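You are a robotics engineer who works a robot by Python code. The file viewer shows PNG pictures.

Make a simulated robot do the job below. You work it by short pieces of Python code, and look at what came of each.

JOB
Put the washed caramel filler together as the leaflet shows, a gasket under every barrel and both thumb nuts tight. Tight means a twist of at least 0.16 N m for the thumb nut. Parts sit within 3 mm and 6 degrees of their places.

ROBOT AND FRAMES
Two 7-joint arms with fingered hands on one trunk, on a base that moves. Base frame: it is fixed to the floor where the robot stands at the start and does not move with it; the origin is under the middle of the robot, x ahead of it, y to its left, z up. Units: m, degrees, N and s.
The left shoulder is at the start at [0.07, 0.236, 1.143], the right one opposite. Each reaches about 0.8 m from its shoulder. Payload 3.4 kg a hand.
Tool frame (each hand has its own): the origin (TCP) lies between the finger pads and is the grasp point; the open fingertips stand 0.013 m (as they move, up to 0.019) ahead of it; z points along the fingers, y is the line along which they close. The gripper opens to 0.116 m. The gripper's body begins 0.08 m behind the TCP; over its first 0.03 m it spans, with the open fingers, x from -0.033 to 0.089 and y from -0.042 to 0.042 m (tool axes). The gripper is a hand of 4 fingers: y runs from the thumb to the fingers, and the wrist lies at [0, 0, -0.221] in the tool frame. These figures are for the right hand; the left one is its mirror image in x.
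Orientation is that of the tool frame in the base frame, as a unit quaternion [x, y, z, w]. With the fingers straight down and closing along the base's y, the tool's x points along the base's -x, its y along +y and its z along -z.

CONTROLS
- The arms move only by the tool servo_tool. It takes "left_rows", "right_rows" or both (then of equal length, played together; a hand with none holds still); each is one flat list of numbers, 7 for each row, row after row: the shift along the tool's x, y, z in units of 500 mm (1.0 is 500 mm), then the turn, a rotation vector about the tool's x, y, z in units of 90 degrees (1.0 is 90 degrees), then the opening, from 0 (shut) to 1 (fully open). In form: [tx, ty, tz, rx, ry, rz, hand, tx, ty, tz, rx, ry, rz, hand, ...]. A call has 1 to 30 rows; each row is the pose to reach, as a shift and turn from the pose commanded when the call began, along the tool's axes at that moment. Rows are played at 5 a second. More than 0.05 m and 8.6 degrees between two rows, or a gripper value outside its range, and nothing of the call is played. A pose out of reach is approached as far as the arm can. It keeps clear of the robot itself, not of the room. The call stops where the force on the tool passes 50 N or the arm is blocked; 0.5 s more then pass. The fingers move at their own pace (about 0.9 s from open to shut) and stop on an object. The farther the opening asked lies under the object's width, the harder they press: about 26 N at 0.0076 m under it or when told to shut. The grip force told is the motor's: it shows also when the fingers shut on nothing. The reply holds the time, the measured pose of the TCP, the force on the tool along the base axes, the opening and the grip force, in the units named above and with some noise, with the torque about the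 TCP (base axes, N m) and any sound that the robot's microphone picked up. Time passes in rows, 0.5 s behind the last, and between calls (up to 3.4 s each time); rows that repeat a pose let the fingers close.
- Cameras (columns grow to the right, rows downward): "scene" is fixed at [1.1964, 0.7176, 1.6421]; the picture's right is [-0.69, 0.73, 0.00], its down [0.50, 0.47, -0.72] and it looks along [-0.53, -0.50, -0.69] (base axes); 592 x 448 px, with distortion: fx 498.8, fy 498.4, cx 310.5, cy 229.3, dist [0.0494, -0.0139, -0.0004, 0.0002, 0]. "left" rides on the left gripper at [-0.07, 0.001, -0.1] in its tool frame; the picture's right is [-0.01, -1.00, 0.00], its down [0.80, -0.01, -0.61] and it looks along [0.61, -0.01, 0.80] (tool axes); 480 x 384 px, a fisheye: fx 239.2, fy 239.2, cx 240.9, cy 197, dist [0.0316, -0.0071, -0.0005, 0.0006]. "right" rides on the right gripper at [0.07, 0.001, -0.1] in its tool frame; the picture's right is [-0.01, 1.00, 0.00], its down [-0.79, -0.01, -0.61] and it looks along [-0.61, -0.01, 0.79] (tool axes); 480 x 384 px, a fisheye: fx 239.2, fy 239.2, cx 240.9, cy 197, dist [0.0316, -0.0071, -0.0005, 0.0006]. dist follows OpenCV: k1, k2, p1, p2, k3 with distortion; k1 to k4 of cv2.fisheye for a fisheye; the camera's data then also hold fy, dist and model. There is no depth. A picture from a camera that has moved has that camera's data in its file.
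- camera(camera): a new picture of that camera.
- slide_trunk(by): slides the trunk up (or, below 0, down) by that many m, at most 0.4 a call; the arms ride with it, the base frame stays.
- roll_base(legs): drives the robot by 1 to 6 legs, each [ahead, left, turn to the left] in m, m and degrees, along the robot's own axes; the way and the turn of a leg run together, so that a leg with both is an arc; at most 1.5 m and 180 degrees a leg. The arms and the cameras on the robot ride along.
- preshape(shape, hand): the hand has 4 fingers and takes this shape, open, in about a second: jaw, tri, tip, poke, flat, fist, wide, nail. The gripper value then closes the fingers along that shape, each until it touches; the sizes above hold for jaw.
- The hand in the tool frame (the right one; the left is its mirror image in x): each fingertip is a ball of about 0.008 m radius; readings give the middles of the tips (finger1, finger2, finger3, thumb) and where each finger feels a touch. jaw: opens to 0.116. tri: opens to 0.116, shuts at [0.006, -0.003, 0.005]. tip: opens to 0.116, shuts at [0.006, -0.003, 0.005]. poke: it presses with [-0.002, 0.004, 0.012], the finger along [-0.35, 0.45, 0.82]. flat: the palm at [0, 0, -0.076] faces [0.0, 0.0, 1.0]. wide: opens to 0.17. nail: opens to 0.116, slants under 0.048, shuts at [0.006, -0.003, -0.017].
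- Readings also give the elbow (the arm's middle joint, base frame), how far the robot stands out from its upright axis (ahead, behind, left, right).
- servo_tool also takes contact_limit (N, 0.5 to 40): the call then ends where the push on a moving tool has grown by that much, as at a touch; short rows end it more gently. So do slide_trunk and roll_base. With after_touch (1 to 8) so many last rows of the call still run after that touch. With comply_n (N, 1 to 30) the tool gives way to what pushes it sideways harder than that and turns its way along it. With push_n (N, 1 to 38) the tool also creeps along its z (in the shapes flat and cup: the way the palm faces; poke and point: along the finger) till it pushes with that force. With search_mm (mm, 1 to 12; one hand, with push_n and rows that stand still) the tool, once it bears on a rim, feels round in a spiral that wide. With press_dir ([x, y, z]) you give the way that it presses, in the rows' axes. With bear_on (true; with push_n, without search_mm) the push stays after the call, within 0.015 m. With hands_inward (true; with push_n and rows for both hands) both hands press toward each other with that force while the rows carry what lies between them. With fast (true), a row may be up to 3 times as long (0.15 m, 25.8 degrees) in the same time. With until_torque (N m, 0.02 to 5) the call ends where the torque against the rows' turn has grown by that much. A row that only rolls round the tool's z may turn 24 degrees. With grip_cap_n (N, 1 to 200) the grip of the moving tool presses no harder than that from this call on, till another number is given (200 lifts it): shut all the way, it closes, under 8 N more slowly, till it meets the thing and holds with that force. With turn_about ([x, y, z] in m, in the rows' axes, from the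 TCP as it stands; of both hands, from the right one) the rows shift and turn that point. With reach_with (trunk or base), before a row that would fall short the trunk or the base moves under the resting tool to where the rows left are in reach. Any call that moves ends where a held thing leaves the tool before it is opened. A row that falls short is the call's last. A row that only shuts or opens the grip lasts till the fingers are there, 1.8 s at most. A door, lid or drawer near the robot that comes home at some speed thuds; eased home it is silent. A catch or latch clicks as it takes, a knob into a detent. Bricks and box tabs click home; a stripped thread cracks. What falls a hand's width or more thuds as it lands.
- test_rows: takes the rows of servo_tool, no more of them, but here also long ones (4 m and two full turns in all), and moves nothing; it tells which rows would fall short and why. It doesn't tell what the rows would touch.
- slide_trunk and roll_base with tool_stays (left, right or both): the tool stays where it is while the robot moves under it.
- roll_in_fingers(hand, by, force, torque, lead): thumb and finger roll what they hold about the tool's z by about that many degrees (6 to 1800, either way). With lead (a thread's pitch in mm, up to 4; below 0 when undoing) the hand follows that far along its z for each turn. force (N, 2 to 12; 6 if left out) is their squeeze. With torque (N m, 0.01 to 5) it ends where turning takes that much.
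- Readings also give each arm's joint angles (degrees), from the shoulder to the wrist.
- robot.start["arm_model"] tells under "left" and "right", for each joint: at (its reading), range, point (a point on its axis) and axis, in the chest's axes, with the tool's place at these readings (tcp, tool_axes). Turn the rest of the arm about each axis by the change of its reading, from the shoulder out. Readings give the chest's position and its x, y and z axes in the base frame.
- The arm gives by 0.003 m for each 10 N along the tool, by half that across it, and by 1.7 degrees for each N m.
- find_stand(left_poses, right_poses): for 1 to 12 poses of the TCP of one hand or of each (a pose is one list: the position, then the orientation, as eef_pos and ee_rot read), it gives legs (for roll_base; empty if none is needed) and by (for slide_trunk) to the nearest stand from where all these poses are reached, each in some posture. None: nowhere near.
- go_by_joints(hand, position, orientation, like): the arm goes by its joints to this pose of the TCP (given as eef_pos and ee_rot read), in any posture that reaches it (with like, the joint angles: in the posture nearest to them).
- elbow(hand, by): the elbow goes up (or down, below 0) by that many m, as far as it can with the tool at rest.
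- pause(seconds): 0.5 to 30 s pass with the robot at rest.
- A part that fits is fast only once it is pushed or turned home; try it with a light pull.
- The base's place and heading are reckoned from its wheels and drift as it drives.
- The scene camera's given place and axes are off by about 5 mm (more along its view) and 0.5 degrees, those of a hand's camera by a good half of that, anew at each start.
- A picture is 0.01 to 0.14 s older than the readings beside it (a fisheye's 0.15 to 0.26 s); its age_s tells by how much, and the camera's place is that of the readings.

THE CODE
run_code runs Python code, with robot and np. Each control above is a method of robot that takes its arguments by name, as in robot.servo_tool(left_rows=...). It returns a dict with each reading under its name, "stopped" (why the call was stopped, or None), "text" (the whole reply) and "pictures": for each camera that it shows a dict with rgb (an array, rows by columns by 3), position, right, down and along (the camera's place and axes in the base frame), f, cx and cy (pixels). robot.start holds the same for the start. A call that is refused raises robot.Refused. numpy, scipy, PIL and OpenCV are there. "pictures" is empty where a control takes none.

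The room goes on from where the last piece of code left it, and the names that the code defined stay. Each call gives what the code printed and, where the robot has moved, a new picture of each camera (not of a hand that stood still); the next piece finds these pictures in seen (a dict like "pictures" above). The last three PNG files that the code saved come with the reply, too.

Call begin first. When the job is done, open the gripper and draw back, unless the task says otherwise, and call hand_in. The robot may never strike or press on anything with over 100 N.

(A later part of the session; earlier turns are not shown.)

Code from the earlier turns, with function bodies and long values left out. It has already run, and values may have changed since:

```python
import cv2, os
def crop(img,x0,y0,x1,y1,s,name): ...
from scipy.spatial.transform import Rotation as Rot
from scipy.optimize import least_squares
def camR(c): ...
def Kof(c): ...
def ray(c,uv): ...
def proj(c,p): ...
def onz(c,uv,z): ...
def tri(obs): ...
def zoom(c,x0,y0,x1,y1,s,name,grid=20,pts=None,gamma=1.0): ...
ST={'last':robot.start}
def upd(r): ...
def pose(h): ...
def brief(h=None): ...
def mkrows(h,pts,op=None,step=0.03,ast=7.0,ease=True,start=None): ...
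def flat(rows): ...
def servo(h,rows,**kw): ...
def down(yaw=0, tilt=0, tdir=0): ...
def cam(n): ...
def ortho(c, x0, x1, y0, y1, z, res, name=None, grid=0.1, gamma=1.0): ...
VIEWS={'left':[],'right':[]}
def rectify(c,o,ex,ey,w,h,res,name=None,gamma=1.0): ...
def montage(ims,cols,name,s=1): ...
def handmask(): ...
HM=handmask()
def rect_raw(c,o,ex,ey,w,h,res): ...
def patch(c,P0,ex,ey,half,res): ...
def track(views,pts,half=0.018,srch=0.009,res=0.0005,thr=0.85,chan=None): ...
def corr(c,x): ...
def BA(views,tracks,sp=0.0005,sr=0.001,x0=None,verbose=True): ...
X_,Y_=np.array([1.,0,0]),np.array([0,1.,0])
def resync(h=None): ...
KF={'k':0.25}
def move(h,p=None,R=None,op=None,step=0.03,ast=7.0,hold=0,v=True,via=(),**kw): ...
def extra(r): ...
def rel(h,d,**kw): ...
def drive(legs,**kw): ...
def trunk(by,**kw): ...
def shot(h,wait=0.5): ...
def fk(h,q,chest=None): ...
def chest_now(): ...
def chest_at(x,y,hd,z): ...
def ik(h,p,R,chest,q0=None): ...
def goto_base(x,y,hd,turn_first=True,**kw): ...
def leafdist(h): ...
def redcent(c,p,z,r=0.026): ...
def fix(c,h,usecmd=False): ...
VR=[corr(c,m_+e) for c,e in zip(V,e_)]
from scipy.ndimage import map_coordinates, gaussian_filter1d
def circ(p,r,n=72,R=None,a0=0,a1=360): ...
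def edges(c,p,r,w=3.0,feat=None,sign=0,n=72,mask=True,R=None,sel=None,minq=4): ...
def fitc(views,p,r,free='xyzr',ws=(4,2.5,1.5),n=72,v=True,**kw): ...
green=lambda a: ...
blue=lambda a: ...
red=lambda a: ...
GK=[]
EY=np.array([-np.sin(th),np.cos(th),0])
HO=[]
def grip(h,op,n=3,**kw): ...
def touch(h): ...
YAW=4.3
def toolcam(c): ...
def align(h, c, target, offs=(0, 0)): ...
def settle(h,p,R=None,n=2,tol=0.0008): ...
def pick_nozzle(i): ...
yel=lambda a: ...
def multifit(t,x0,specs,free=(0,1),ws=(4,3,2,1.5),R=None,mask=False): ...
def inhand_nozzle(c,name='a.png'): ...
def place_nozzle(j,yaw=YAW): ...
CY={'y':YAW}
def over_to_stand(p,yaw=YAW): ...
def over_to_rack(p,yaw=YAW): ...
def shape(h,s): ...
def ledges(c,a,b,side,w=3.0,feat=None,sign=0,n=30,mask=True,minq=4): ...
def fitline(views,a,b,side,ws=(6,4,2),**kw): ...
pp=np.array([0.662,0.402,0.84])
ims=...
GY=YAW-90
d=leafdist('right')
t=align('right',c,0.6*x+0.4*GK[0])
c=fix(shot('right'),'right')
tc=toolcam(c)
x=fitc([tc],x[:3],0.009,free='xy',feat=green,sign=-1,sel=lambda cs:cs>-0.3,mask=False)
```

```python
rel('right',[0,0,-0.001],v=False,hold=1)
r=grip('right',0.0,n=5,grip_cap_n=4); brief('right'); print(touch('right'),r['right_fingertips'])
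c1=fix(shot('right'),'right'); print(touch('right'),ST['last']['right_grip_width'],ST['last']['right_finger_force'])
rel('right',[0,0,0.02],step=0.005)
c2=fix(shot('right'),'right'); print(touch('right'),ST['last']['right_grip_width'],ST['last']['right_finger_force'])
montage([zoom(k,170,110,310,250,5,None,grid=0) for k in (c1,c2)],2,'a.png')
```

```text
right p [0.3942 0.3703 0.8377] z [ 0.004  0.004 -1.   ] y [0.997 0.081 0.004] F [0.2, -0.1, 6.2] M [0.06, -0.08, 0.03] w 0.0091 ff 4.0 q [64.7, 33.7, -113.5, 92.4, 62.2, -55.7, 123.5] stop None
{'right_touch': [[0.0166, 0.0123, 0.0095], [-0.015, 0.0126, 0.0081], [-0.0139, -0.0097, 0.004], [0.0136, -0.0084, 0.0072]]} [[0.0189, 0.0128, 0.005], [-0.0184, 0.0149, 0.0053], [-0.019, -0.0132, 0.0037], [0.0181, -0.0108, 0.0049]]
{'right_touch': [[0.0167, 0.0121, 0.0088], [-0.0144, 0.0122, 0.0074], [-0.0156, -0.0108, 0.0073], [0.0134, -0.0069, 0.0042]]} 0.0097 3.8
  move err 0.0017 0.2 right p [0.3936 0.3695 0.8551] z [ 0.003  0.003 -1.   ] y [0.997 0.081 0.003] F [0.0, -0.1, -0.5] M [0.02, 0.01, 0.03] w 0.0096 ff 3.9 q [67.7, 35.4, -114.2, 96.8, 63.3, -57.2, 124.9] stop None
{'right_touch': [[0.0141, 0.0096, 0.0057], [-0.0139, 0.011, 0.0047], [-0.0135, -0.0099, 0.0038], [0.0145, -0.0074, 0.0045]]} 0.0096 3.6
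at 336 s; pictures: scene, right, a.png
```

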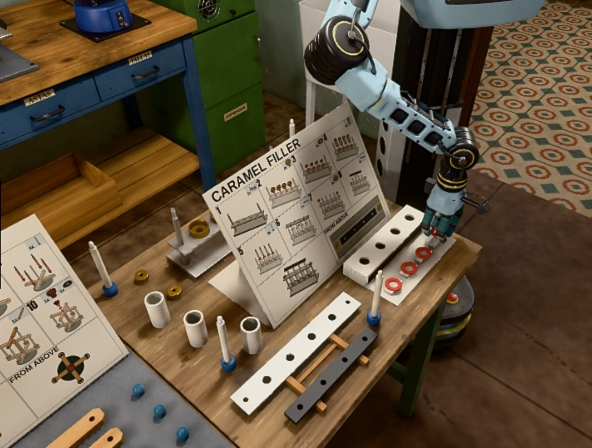

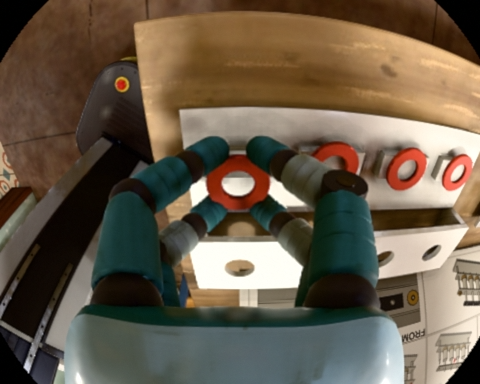

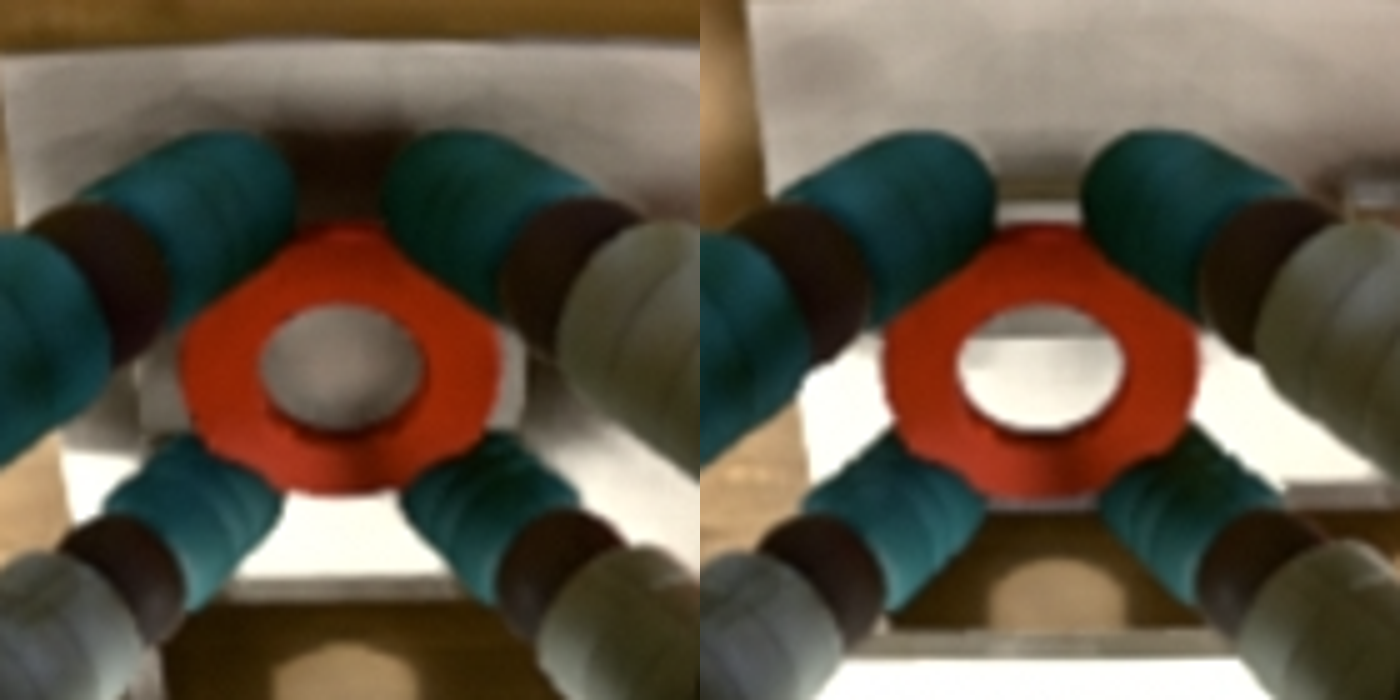

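```python
rg=lambda a:(a[...,0]-a[...,1])/(a[...,0]+a[...,1]+20)*200
def inhand_gasket(c,name='a.png'):
    t=toolcam(c); y0=np.array(ST['last']['right_touch'])[:,1].mean()
    specs=[(0,0.0172,lambda cs:(abs(cs)<0.3)|(cs<-0.93),rg,-1),(0,0.009,lambda cs:cs>-0.2,rg,1)]
    x,n,e=multifit(t,[0.0005,y0,-0.0035],specs,ws=(4,3,2,1.5))
    print('in hand',x,'touch y %.4f'%y0,n,e,'ntouch',len(ST['last']['right_touch']))
    if name: zoom(t,170,90,310,230,6,name,pts=np.vstack([proj(t,circ(x+[0,0,dz],r,24)) for dz,r,*_ in specs]),gamma=0.7)
    return x[:2]
inhand_gasket(c2,None)
rel('right',[0,0,0.09],step=0.025,v=False)
over_to_stand([HO[1][0],HO[1][1],1.03]); 
move('right',[HO[1][0],HO[1][1],0.965],step=0.02)
c=fix(shot('right'),'right'); offs=inhand_gasket(c)
CUP=[np.array([*h[:2],0.892,0.0075]) for h in HO]
x=fitc([c],CUP[1][:3],0.0075,free='xy',feat=red,sign=1,mask=False); print(CUP[1])
```

```text
in hand [ 0.0003  0.0013 -0.0035] touch y 0.0008 [22, 41] 0.33 ntouch 4
  move err 0.0027 0.3 right p [0.6691 0.0056 1.0285] z [-0.002 -0.    -1.   ] y [-0.07   0.998  0.   ] F [0.8, 0.0, 0.5] M [-0.01, 0.01, 0.02] w 0.0104 ff 4.3 q [97.7, 121.0, -111.9, 107.0, 81.6, -76.8, -50.2] stop None
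  move err 0.0019 0.3 right p [0.6684 0.0069 0.9646] z [ 0.002  0.004 -1.   ] y [-0.07   0.998  0.004] F [0.4, -0.6, -0.5] M [0.01, 0.02, -0.01] w 0.0105 ff 3.9 q [99.0, 116.1, -124.9, 101.4, 80.2, -64.5, -49.3] stop None
in hand [ 0.0025  0.0015 -0.0035] touch y 0.0010 [20, 39] 0.35 ntouch 4
fit [0.6702 0.0075 0.892  0.0075] n 66 med px 0.27
[0.6701 0.0076 0.892  0.0075]
at 349 s; pictures: scene, right, a.png
```

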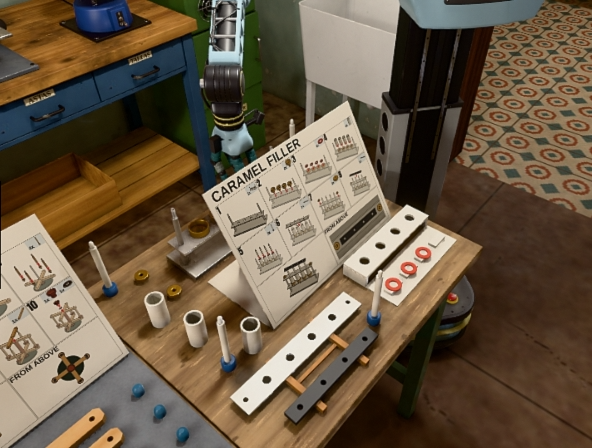

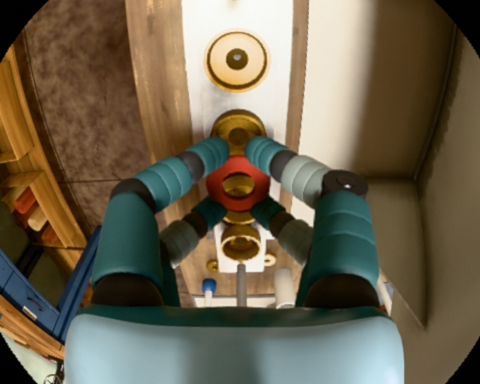

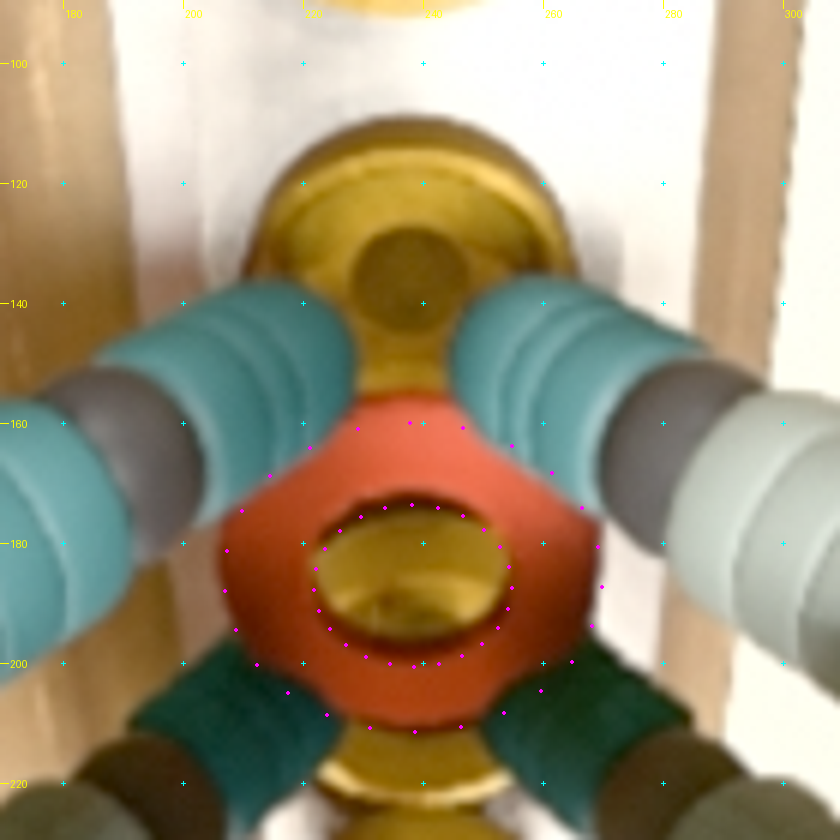

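```python
offs=np.array([0.0005,0.0013])
nb0=fitc([c],CUP[0][:3],0.0075,free='xy',feat=red,sign=1,mask=False)
t=align('right',c,x,offs); KF['k']=0.15
r=move('right',[t[0],t[1],0.9195],step=0.008,contact_limit=2.5,hold=1); KF['k']=0.3
c3=fix(shot('right'),'right'); nb=fitc([c3],nb0[:3],0.0075,free='xy',feat=red,sign=1,mask=False)
F=c3['tR']*Rot.from_quat([0,1,0,0]); err=(c3['tp']+F.apply([*offs,0]))[:2]-(x[:2]+nb[:2]-nb0[:2]); print('err mm',err*1e3,c3['tp'])
zoom(c3,170,90,310,230,6,'a.png',grid=0)
```

```text
fit [0.6104 0.0033 0.892  0.0075] n 74 med px 0.20
  !! stopped in row 9 (right hand): the force on the tool changed by as much as was asked; the commanded pose now lies on the row's line, as far along as the tool got []
  move err 0.0010 0.2 right p [0.6703 0.0054 0.9199] z [ 0.002  0.004 -1.   ] y [-0.07   0.998  0.004] F [0.3, 0.8, 1.7] M [0.02, 0.0, 0.0] w 0.0106 ff 3.8 q [92.6, 108.3, -130.1, 95.7, 84.8, -52.4, -48.7] stop stopped in row 9 (right hand): the force on the tool changed by as much as was asked; the commanded pose now lies on the row's line, as far along as the tool got
fit [0.6104 0.0031 0.892  0.0075] n 74 med px 0.52
err mm [ 0.4506 -0.5977] [0.6703 0.0053 0.9199]
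at 353 s; pictures: scene, right, a.png
```

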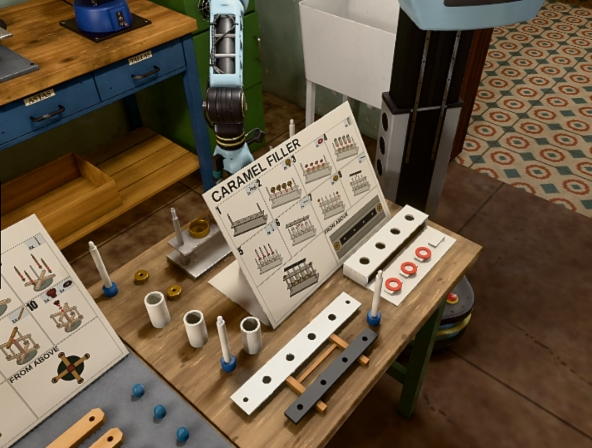

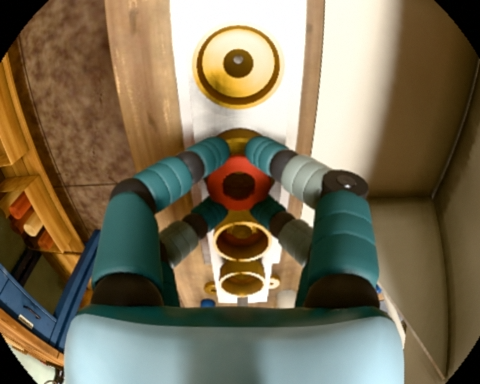

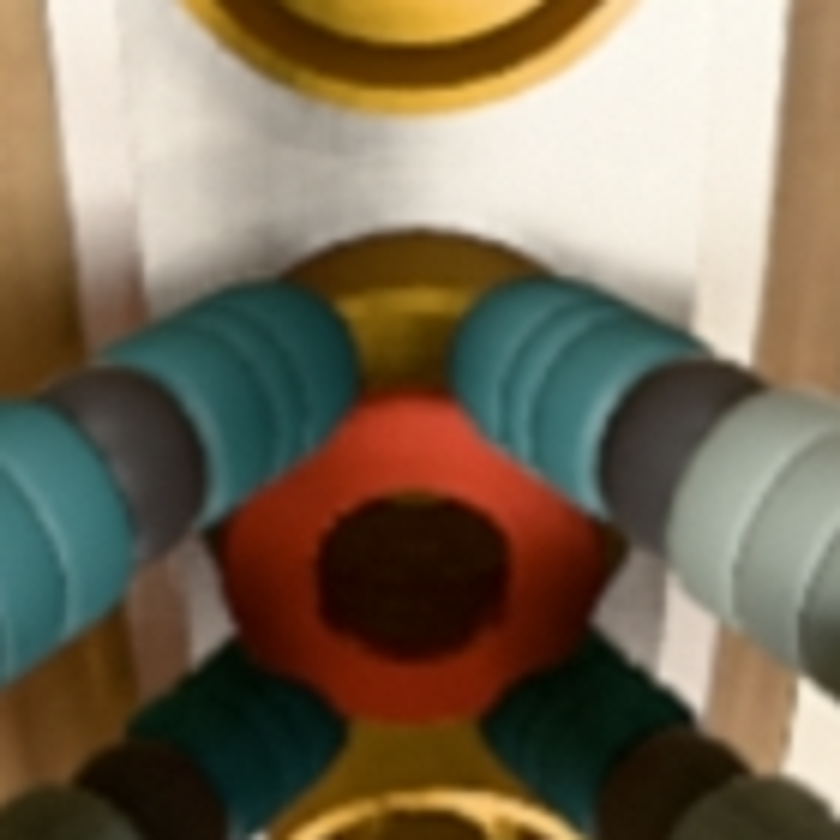

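```python
rel('right',[-0.0003,0.0005,0.001],v=False,hold=1)
r=servo('right',[[0,0,0,0,0,0,o_] for o_ in (0.14,0.2,0.3,0.3)]); extra(r)
c4=fix(shot('right'),'right')
rel('right',[0,0,0.045],step=0.015,v=False)
c5=fix(shot('right'),'right')
montage([zoom(k,170,90,310,230,5,None,grid=0) for k in (c4,c5)],2,'a.png')
```

```text
at 358 s; pictures: scene, right, a.png
```

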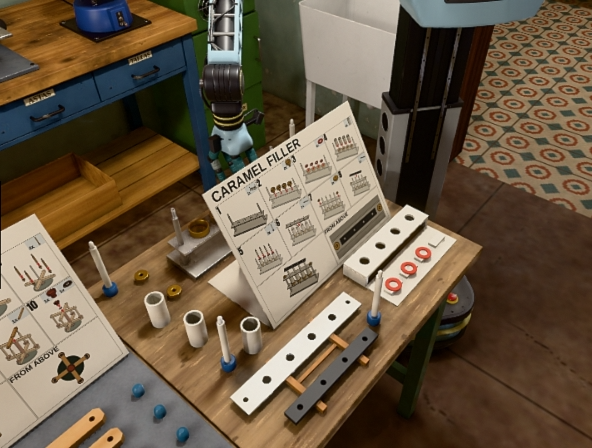

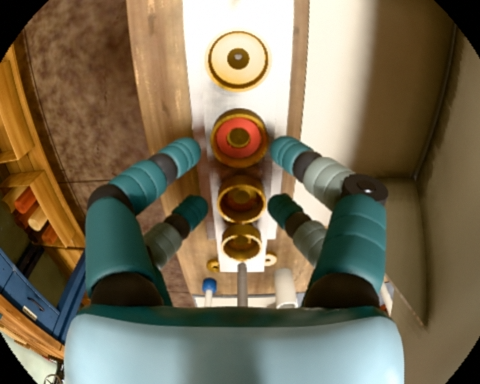

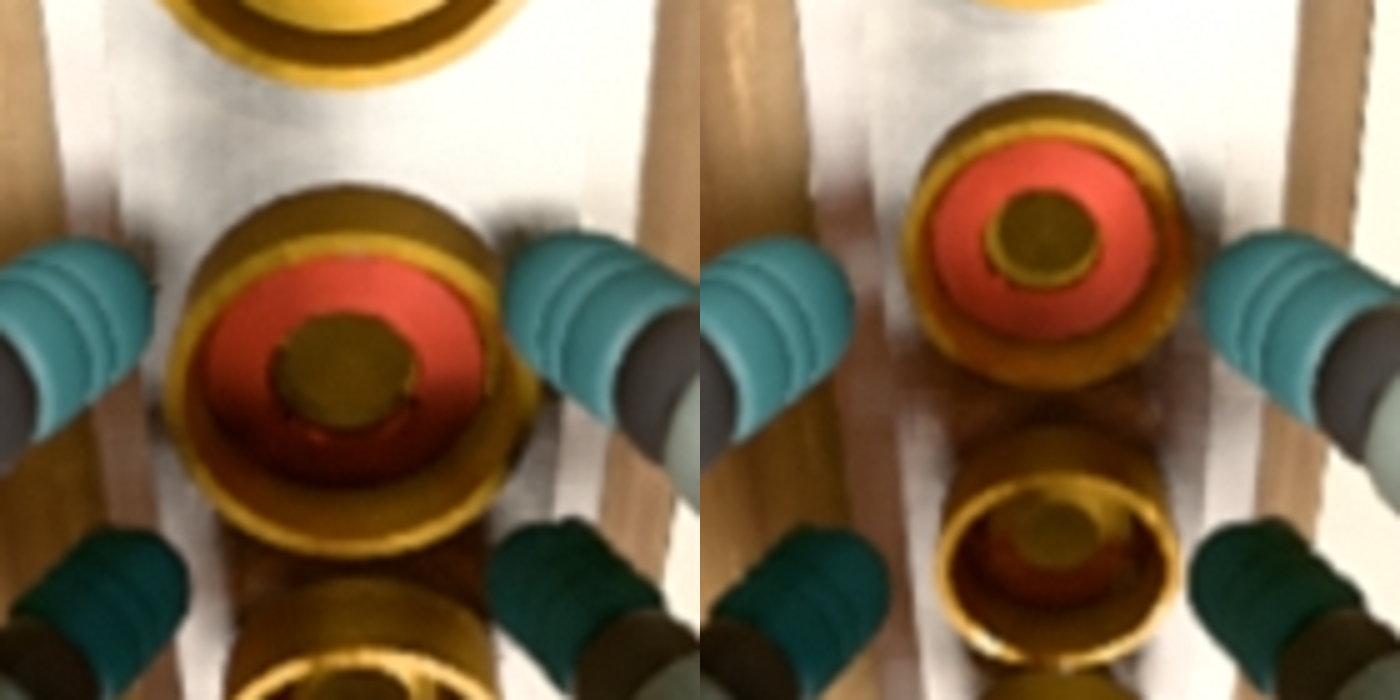

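```python
def shift(cA,cB,P0,half=0.016,srch=0.005,res=0.0003):
    g=lambda im: cv2.GaussianBlur(im.astype(np.float32),(0,0),1.5)
    T=g(patch(cA,P0,X_,Y_,half,res)[0]); I=g(patch(cB,P0,X_,Y_,half+srch,res)[0]); N=cv2.matchTemplate(I,T,cv2.TM_CCOEFF_NORMED)
    _,mx,_,(u,v)=cv2.minMaxLoc(N); return np.array([u*res-srch,v*res-srch]),mx
def pick_gasket(i):
    over_to_rack([GK[i][0],GK[i][1],1.0],GY); d=leafdist('right')
    if min(d[:2])<0.23: upd(robot.elbow(hand='right',by=0.05))
    move('right',[GK[i][0],GK[i][1],0.90],v=False); d=leafdist('right'); print(d)
    if min(d[:2])<0.16: upd(robot.elbow(hand='right',by=0.04)); print(leafdist('right'))
    c=fix(shot('right'),'right'); x=fitc([c],GK[i][:3],0.0174,free='xy',feat=green,sign=1,sel=lambda cs:cs<0.5,mask=False)
    assert np.linalg.norm(x[:2]-GK[i][:2])<0.003
    t=align('right',c,0.6*x+0.4*GK[i])
    move('right',[t[0],t[1],0.86],step=0.02,v=False)
    r=move('right',[t[0],t[1],0.8375],step=0.006,contact_limit=3,hold=1); print(leafdist('right'))
    c=fix(shot('right'),'right'); tc=toolcam(c); x=fitc([tc],[0,0,-0.003],0.0174,free='xyz',feat=green,sign=1,sel=lambda cs:cs<0.5,mask=False)
    assert np.linalg.norm(x[:2])<0.0025 and -0.0055<x[2]<-0.001
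    r=grip('right',0.0,n=5,grip_cap_n=4); brief('right')
    rel('right',[0,0,0.02],step=0.005,v=False)
    c=fix(shot('right'),'right'); offs=inhand_gasket(c,'b.png'); assert len(ST['last']['right_touch'])>=3
    rel('right',[0,0,0.11],step=0.025,v=False)
    return offs,np.array(ST['last']['right_touch'])[:,1].mean()
def place_gasket(j,nbj,offs,ty,yaw=YAW):
    over_to_stand([HO[j][0],HO[j][1],1.03],yaw)
    move('right',[HO[j][0],HO[j][1],0.965],step=0.02,v=False)
    c=fix(shot('right'),'right'); T=np.array(ST['last']['right_touch']); print('touch y',T[:,1].mean(),ty,len(T)); assert len(T)>=3 and abs(T[:,1].mean()-ty)<0.0015
    x=fitc([c],CUP[j][:3],0.0075,free='xy',feat=red,sign=1,mask=False); assert np.linalg.norm(x[:2]-CUP[j][:2])<0.003
    t=align('right',c,x,offs); KF['k']=0.15
    r=move('right',[t[0],t[1],0.922],step=0.008,contact_limit=2.5,hold=1,v=False)
    for it in range(3):
        c3=fix(shot('right'),'right'); sh,q=shift(c,c3,CUP[nbj][:3]+[0,0,0.002])
        F=c3['tR']*Rot.from_quat([0,1,0,0]); err=(c3['tp']+F.apply([*offs,0]))[:2]-(x[:2]+sh); print('err mm',err*1e3,c3['tp'],sh,round(q,2))
        if np.linalg.norm(err)<0.0008 or q<0.7: break
        KF['k']=0; rel('right',[-err[0],-err[1],0],v=False,hold=1)
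    KF['k']=0.3
    r=servo('right',[[0,0,0,0,0,0,o_] for o_ in (0.14,0.2,0.3,0.3)]); extra(r)
    c4=fix(shot('right'),'right')
    rel('right',[0,0,0.045],step=0.015,v=False)
    c5=fix(shot('right'),'right')
    montage([zoom(k,170,90,310,230,4,None,grid=0) for k in (c3,c4,c5)],3,'a.png')
offs,ty=pick_gasket(1); place_gasket(2,1,offs,ty)
```

```text
move err 0.0022 0.3 right p [0.4532 0.3756 0.9993] z [ 0.    -0.006 -1.   ] y [ 0.997  0.075 -0.   ] F [-0.5, -0.3, 0.0] M [-0.02, 0.01, 0.01] w 0.0353 ff 0.0 q [73.4, 51.5, -94.5, 110.0, 74.1, -77.5, 112.2] stop None
[0.209 0.183 0.148]
fit [0.4547 0.3736 0.8337 0.0174] n 50 med px 0.13
  move err 0.0023 0.1 right p [0.4536 0.3748 0.8393] z [-0.003 -0.006 -1.   ] y [ 0.997  0.076 -0.003] F [-1.0, -0.5, 1.5] M [0.04, -0.03, -0.03] w 0.0357 ff 0.0 q [71.4, 35.4, -120.2, 86.6, 73.2, -49.6, 113.2] stop None
[0.178 0.158 0.125]
fit [-0.0007  0.0007 -0.0031  0.0174] n 51 med px 0.11
right p [0.4536 0.3749 0.8388] z [-0.003 -0.006 -1.   ] y [ 0.997  0.076 -0.003] F [-0.3, 0.4, 0.1] M [0.02, 0.01, -0.02] w 0.0126 ff 3.9 q [71.4, 35.4, -120.2, 86.6, 73.2, -49.6, 113.2] stop None
in hand [-0.0003 -0.0017 -0.0035] touch y -0.0015 [15, 40] 0.34 ntouch 4
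  move err 0.0021 0.3 right p [0.73   0.0102 1.0291] z [-0.004  0.004 -1.   ] y [-0.076  0.997  0.004] F [-0.3, -0.1, 0.0] M [0.02, 0.0, 0.01] w 0.0124 ff 4.2 q [106.0, 111.0, -117.6, 90.3, 84.4, -77.4, -57.0] stop None
touch y -0.0017249999999999998 -0.0016 4
fit [0.7301 0.0122 0.892  0.0075] n 61 med px 0.23
err mm [-0.3957  0.6913] [0.7294 0.015  0.9213] [-0.0005  0.0004] 0.93
at 399 s; pictures: scene, right, b.png, a.png
```

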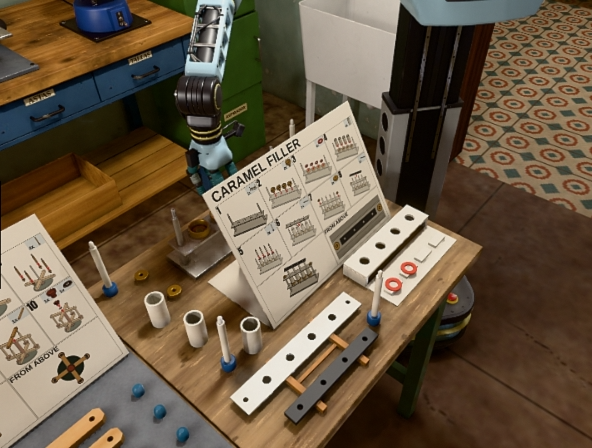

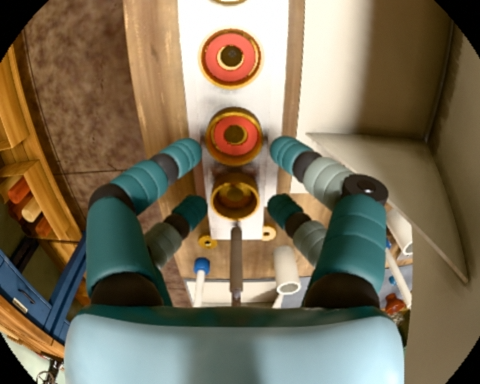

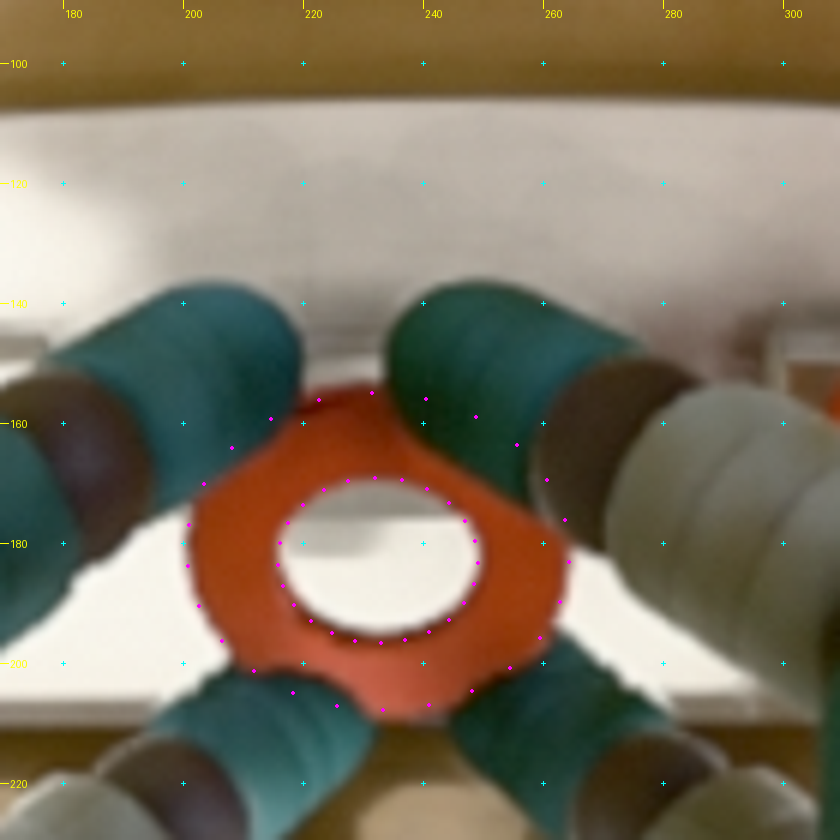

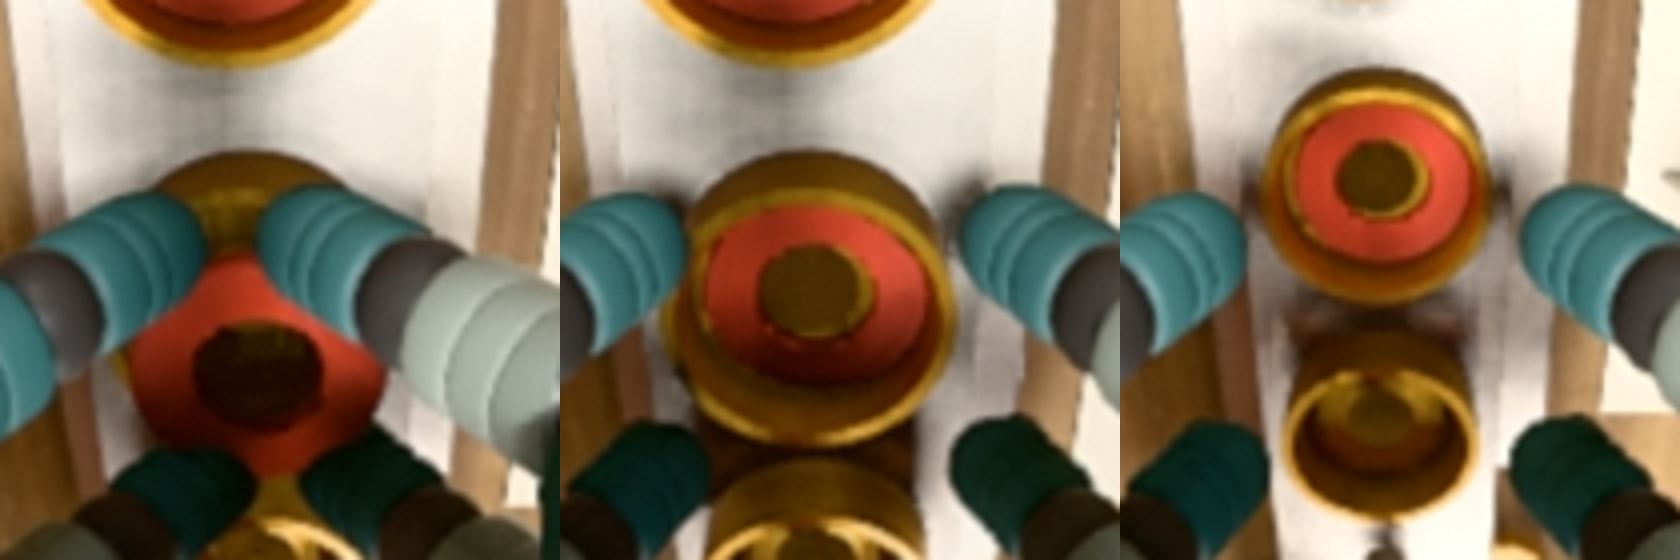

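```python
offs,ty=pick_gasket(2); place_gasket(3,2,offs,ty)
```

```text
move err 0.0008 0.3 right p [0.5141 0.3787 1.0007] z [ 0.001  0.004 -1.   ] y [0.997 0.075 0.002] F [0.3, -0.4, 0.0] M [0.03, -0.02, -0.01] w 0.0346 ff 0.0 q [76.4, 54.4, -95.7, 102.4, 78.1, -75.3, 101.7] stop None
[0.216 0.184 0.148]
fit [0.5143 0.3775 0.8337 0.0174] n 50 med px 0.10
  !! stopped in row 7 (right hand): the force on the tool changed by as much as was asked; the commanded pose now lies on the row's line, as far along as the tool got []
  move err 0.0028 0.1 right p [0.517  0.3787 0.8381] z [ 0.001  0.004 -1.   ] y [0.997 0.075 0.002] F [-0.8, 0.1, 0.0] M [0.01, 0.0, 0.0] w 0.0346 ff 0.0 q [72.1, 37.4, -120.2, 77.9, 81.4, -47.2, 99.7] stop stopped in row 7 (right hand): the force on the tool changed by as much as was asked; the commanded pose now lies on the row's line, as far along as the tool got
[0.181 0.156 0.124]
fit [-0.0011 -0.0005 -0.0029  0.0174] n 48 med px 0.13
right p [0.5167 0.3791 0.8381] z [ 0.004  0.004 -1.   ] y [0.997 0.075 0.004] F [0.4, 0.2, 1.1] M [0.01, -0.04, -0.01] w 0.0086 ff 3.6 q [72.0, 37.3, -120.1, 77.8, 81.4, -47.2, 99.7] stop None
in hand [-0.0001  0.0005 -0.0035] touch y -0.0001 [20, 40] 0.43 ntouch 4
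  move err 0.0022 0.4 right p [0.7881 0.0156 1.0309] z [-0.004 -0.006 -1.   ] y [-0.072  0.997 -0.006] F [0.3, 0.0, -0.4] M [0.06, 0.01, -0.01] w 0.0106 ff 4.2 q [98.5, 97.3, -115.2, 71.2, 94.4, -74.0, -64.6] stop None
touch y 4.99999999999997e-05 -0.0002999999999999999 4
fit [0.7903 0.0162 0.892  0.0075] n 54 med px 0.21
err mm [-0.5808  0.196 ] [0.7899 0.0163 0.921 ] [0.0001 0.0004] 0.96
at 440 s; pictures: scene, right, b.png, a.png
```

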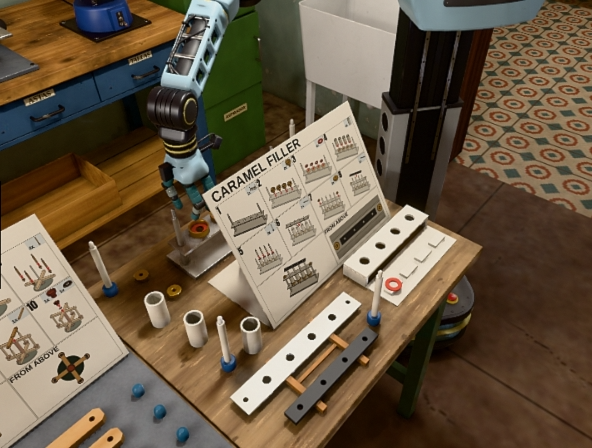

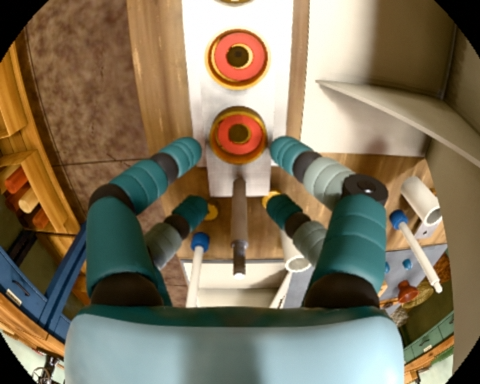

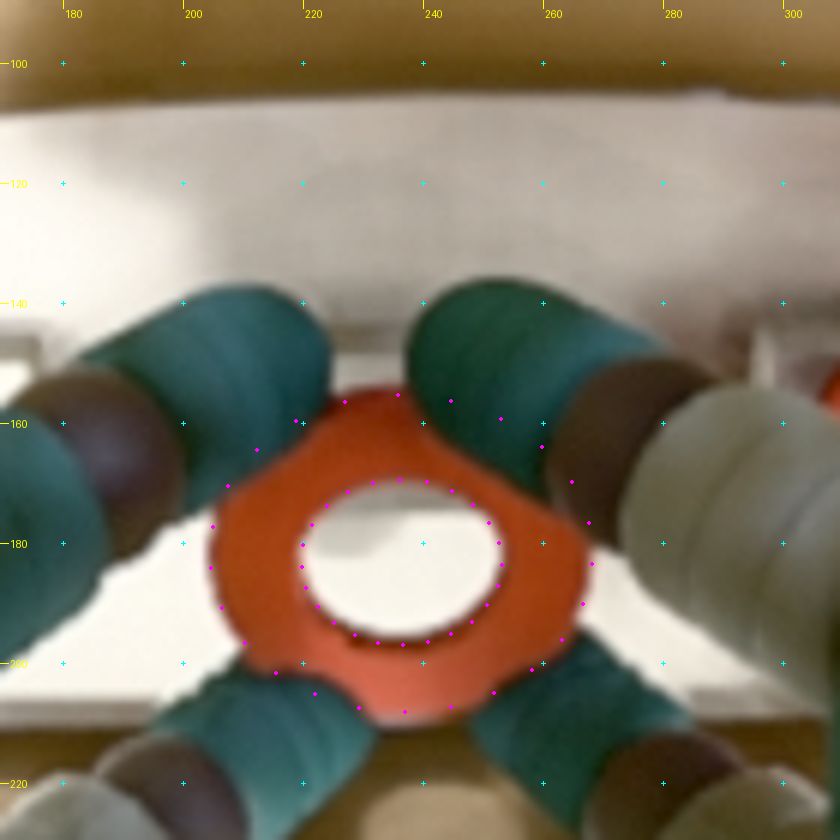

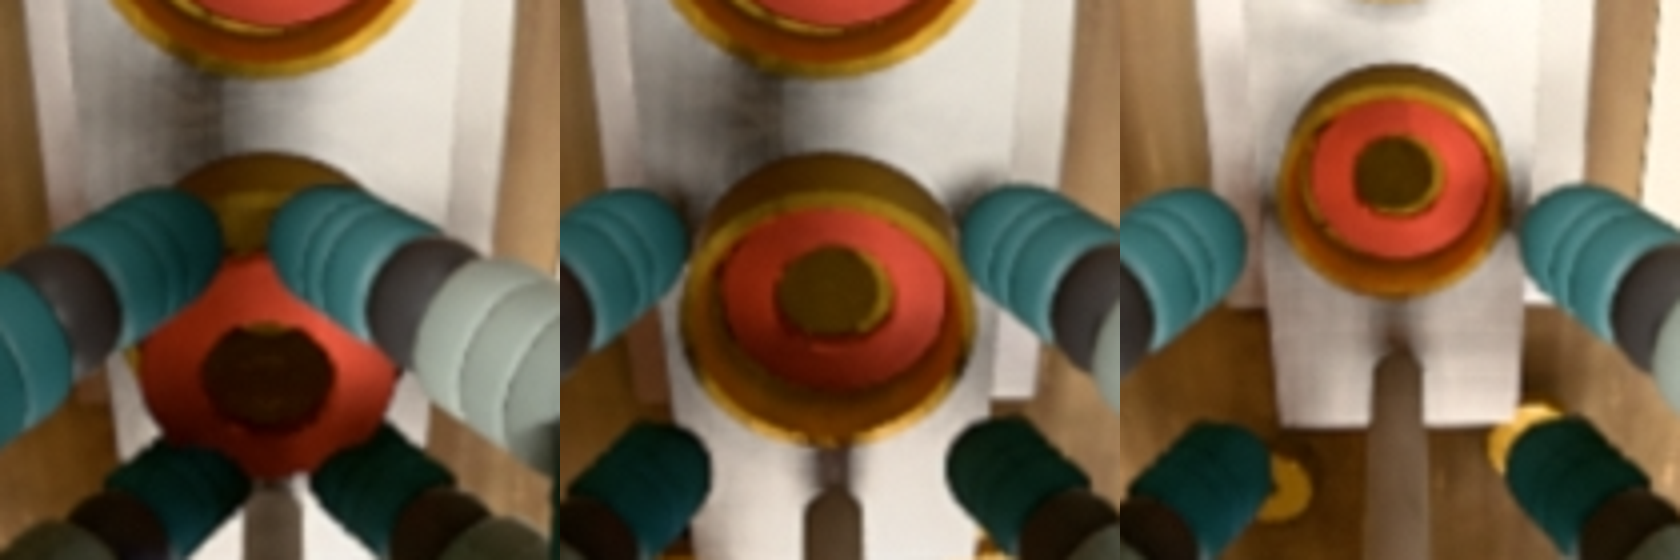

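```python
offs,ty=pick_gasket(3); place_gasket(0,1,offs,ty,YAW-180)
```

```text
move err 0.0017 0.4 right p [0.5745 0.3824 1.0015] z [ 0.003  0.006 -1.   ] y [0.997 0.076 0.003] F [-0.3, -0.4, -0.6] M [-0.01, 0.02, 0.01] w 0.0349 ff 0.1 q [80.9, 54.9, -98.4, 92.2, 83.8, -74.1, 90.1] stop None
[0.215 0.183 0.146]
fit [0.5745 0.3837 0.8343 0.0174] n 50 med px 0.11
  move err 0.0007 0.1 right p [0.5736 0.3833 0.8374] z [ 0.001  0.004 -1.   ] y [0.997 0.076 0.002] F [0.4, -0.4, 0.7] M [-0.01, 0.03, 0.02] w 0.0349 ff 0.1 q [73.1, 36.8, -120.5, 66.7, 92.8, -47.2, 84.2] stop None
[0.178 0.156 0.124]
fit [ 0.0008  0.0007 -0.0037  0.0174] n 51 med px 0.11
right p [0.5735 0.3835 0.8373] z [ 0.003  0.006 -1.   ] y [0.997 0.076 0.003] F [0.0, -0.6, 0.6] M [0.01, 0.02, 0.01] w 0.0106 ff 4.1 q [73.1, 36.8, -120.5, 66.7, 92.8, -47.1, 84.2] stop None
in hand [ 0.0005  0.0003 -0.0035] touch y 0.0009 [16, 40] 0.41 ntouch 4
  move err 0.0018 0.2 right p [0.6099 0.0043 1.0312] z [ 0.  0. -1.] y [ 0.072 -0.997  0.   ] F [0.2, 0.2, 0.8] M [0.01, 0.03, -0.02] w 0.0105 ff 4.2 q [89.3, 129.5, -107.8, 121.8, 80.6, -74.3, 135.2] stop None
touch y 0.00025000000000000066 0.000725 4
fit [0.6104 0.0029 0.892  0.0075] n 72 med px 0.26
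err mm [ 0.0078 -0.311 ] [0.611  0.004  0.9224] [0.0001 0.001 ] 0.91
at 483 s; pictures: scene, right, b.png, a.png
```

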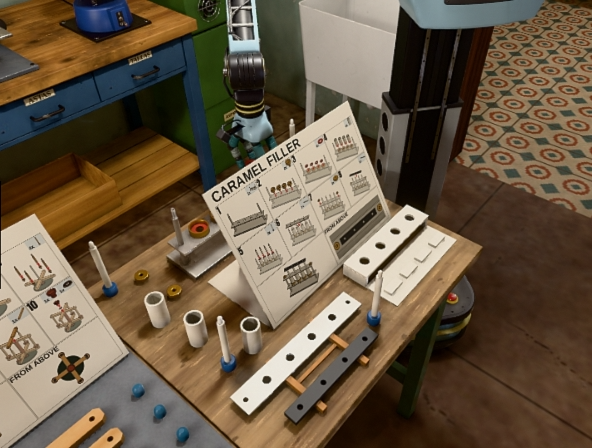

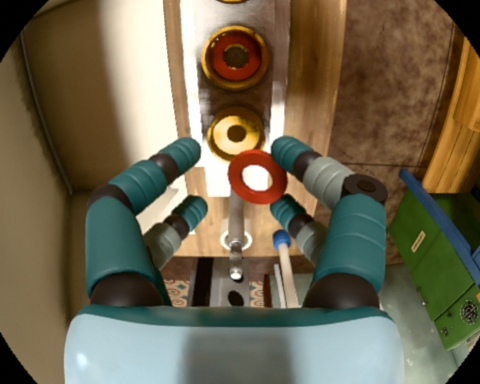

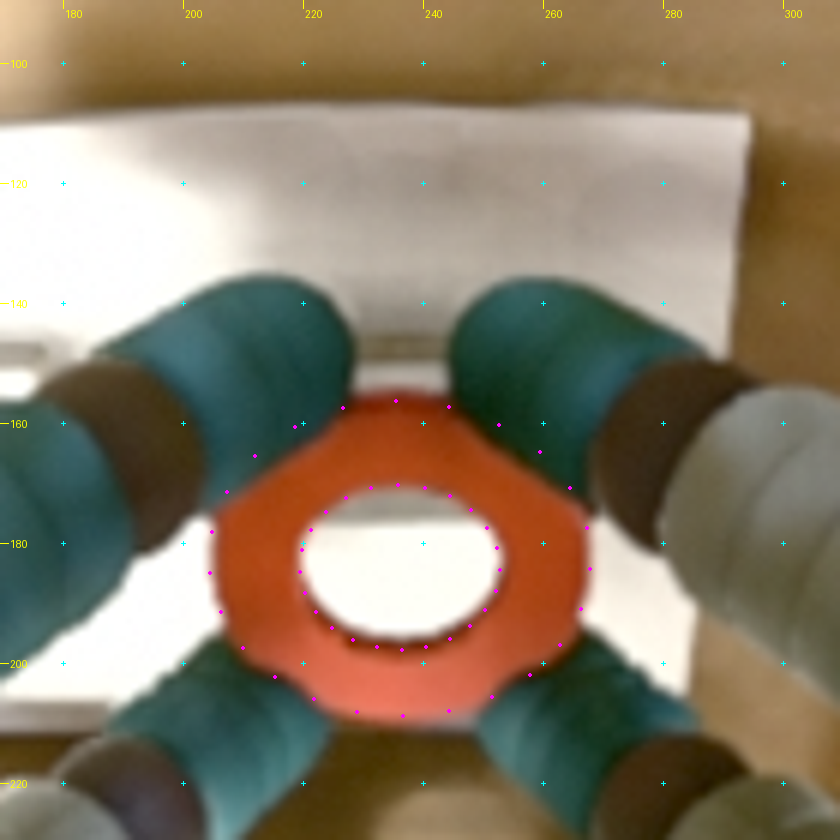

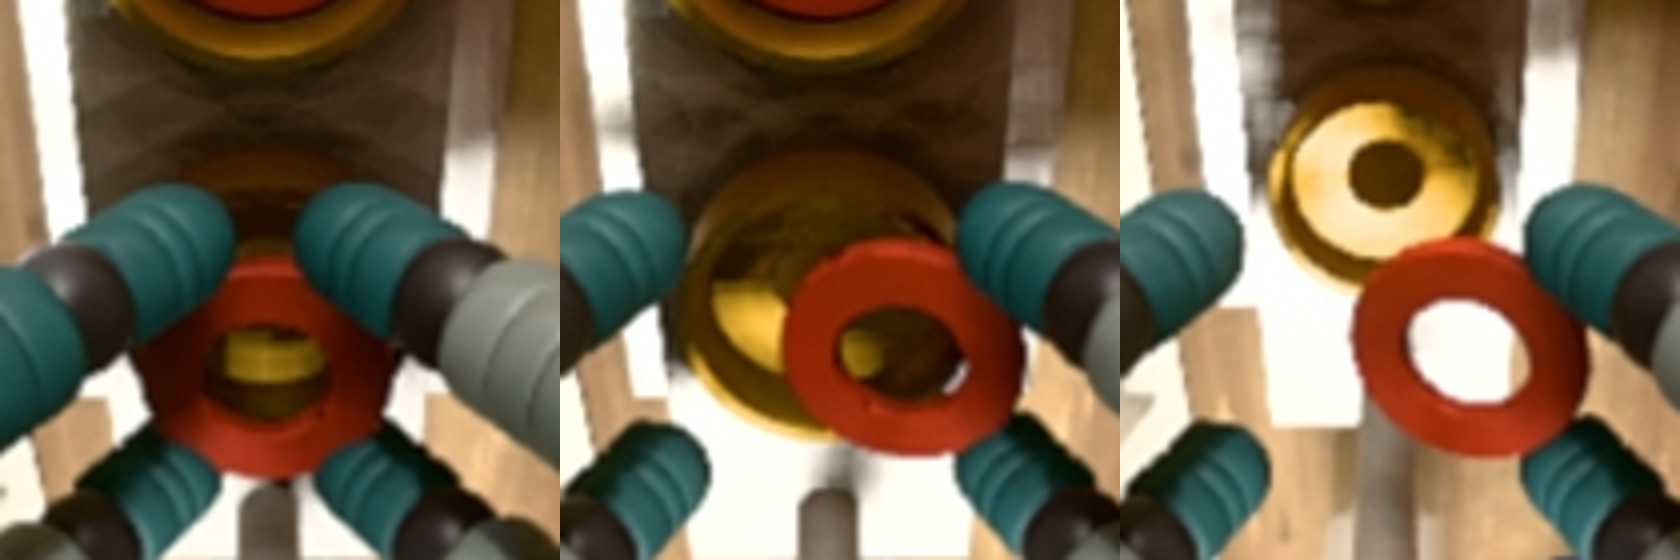

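```python
c=fix(VIEWS['right'][-1],'right'); t=toolcam(c); print(touch('right'),ST['last']['right_fingertips'])
def ringfit(t,x0):
    x=np.array(x0,float)
    img=np.asarray(t['rgb']).astype(float); m=((img[...,0]-img[...,1])/(img[...,0]+20)>0.6).astype(np.float32)
    sub=cv2.resize(img[120:240,190:320].astype(np.float32),None,fx=4,fy=4,interpolation=cv2.INTER_CUBIC); m=((sub[...,0]-sub[...,1])/(sub[...,0]+20)>0.52)
    def render(x):
        R=Rot.from_rotvec([x[3],x[4],0]); M=np.zeros(m.shape,np.uint8)
        P_=lambda dz,r:np.round(((proj(t,circ(x[:3]+R.apply([0,0,dz]),r,60,R))-[190,120]+0.5)*4-0.5)*16).astype(np.int32)
        cv2.fillPoly(M,[cv2.convexHull(np.vstack([P_(.0015,.0172),P_(-.0015,.0172)]))],255,cv2.LINE_AA,4)
        A=np.zeros_like(M);B=np.zeros_like(M); cv2.fillPoly(A,[P_(.0015,.009)],255,cv2.LINE_AA,4); cv2.fillPoly(B,[P_(-.0015,.009)],255,cv2.LINE_AA,4)
        return M/255.*(1-np.minimum(A,B)/255.)
    teal=cv2.dilate((sub[...,1]>sub[...,0]*1.1).astype(np.uint8),np.ones((7,7),np.uint8))==0
    mm=cv2.GaussianBlur(m.astype(np.float32),(0,0),3)
    f=lambda x:((cv2.GaussianBlur(render(x),(0,0),3)-mm)*teal)[::2,::2].ravel()
    def jac(x):
        st=[2e-4]*3+[0.02]*2; return np.stack([(f(x+np.eye(5)[k]*st[k])-f(x-np.eye(5)[k]*st[k]))/(2*st[k]) for k in range(5)],1)
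    s=least_squares(f,x,jac,x_scale=[.001]*3+[.05]*2,max_nfev=40); return s.x,s.cost
for x0 in ([0,0.012,-0.008,0.3,0],[0,0.012,-0.008,-0.3,0]):
    x,co=ringfit(t,x0); print(x[:3],np.degrees(x[3:]),co)
x,co=ringfit(t,[0,0.012,-0.008,0.3,0]); R=Rot.from_rotvec([x[3],x[4],0])
zoom(t,190,110,320,240,7,'a.png',pts=np.vstack([proj(t,circ(x[:3]+R.apply([0,0,.0015]),r,24,R)) for r in (.0172,.009)]),gamma=0.7)
```

```text
{'right_touch': [[0.012, 0.0207, 0.0062], [-0.0131, 0.0225, 0.0062], None, None]} [[0.0193, 0.0248, 0.0039], [-0.0187, 0.027, 0.0047], [-0.0189, -0.0249, 0.0046], [0.0194, -0.0247, 0.0041]]
[ 0.0032  0.0122 -0.0144] [18.7518 -5.3829] 210.31286622098344
[ 0.0034  0.0122 -0.0147] [18.696  -6.1618] 210.09797409519712
at 483 s; pictures: a.png
```

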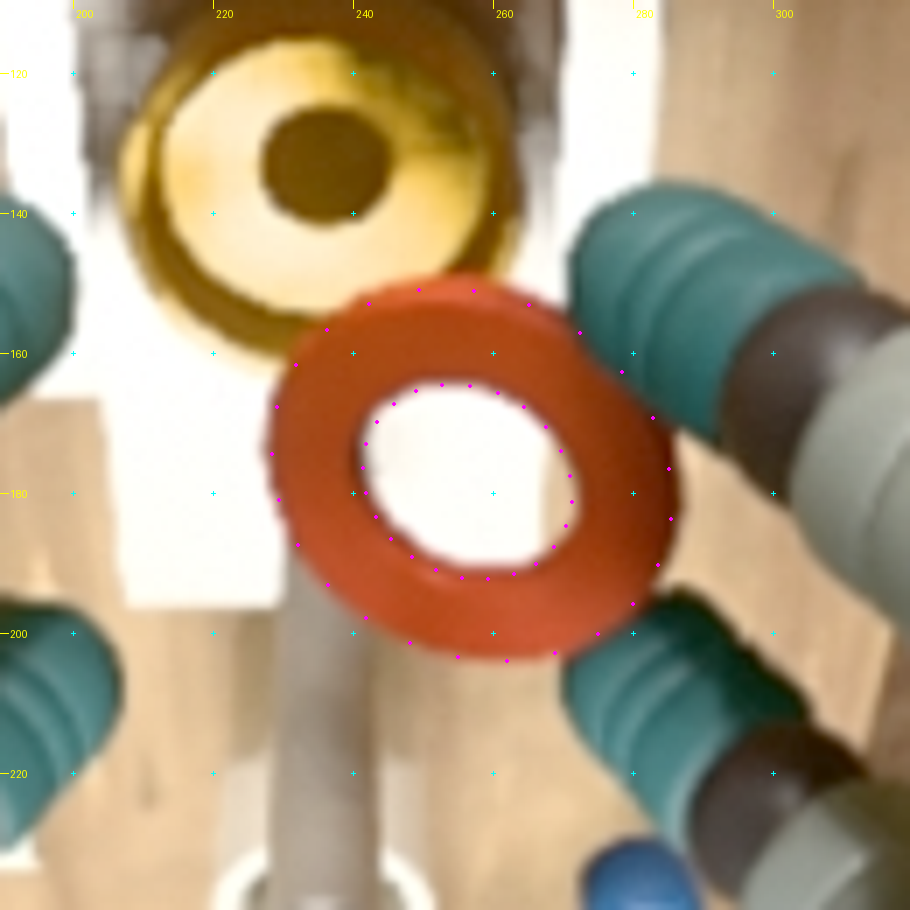

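```python
xc=fitc([c],CUP[0][:3],0.0075,free='xy',feat=red,sign=1,mask=False)
t_=align('right',c,xc,(0.0015,0.0125)); KF['k']=0.15
move('right',[t_[0],t_[1],0.945],step=0.008)
ca=fix(shot('right',0),'right'); print(touch('right'))
xa,co=ringfit(toolcam(ca),x); print(xa[:3],np.degrees(xa[3:]),co)
if 'right_touch' in ST['last'] and xa[1]<0.0165 and co<500:
    move('right',[t_[0],t_[1],0.9215],step=0.005,contact_limit=2)
cb=fix(shot('right'),'right'); print(touch('right'))
xb,co=ringfit(toolcam(cb),xa); print(xb[:3],np.degrees(xb[3:]),co)
montage([zoom(k,180,100,320,240,5,None,grid=0,gamma=0.7) for k in (ca,cb)],2,'a.png')
```

```text
fit [0.6104 0.0031 0.892  0.0075] n 74 med px 0.12
  move err 0.0017 0.2 right p [0.6115 0.0164 0.9436] z [-0.002  0.002 -1.   ] y [ 0.076 -0.997 -0.002] F [0.8, -0.6, -1.0] M [-0.02, -0.04, 0.0] w 0.0349 ff 0.0 q [92.9, 119.3, -127.2, 112.7, 73.7, -59.0, 140.1] stop None
{'right_touch': [[0.012, 0.0207, 0.0062], [-0.0131, 0.0225, 0.0062], None, None]}
[ 0.0116  0.0107 -0.0471] [48.5364 39.351 ] 1408.2774495310334
{'right_touch': [[0.012, 0.0207, 0.0062], [-0.0131, 0.0225, 0.0062], None, None]}
[ 0.0122  0.0099 -0.05  ] [43.9781 40.5619] 1295.3661669044243
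at 485 s; pictures: scene, right, a.png
```

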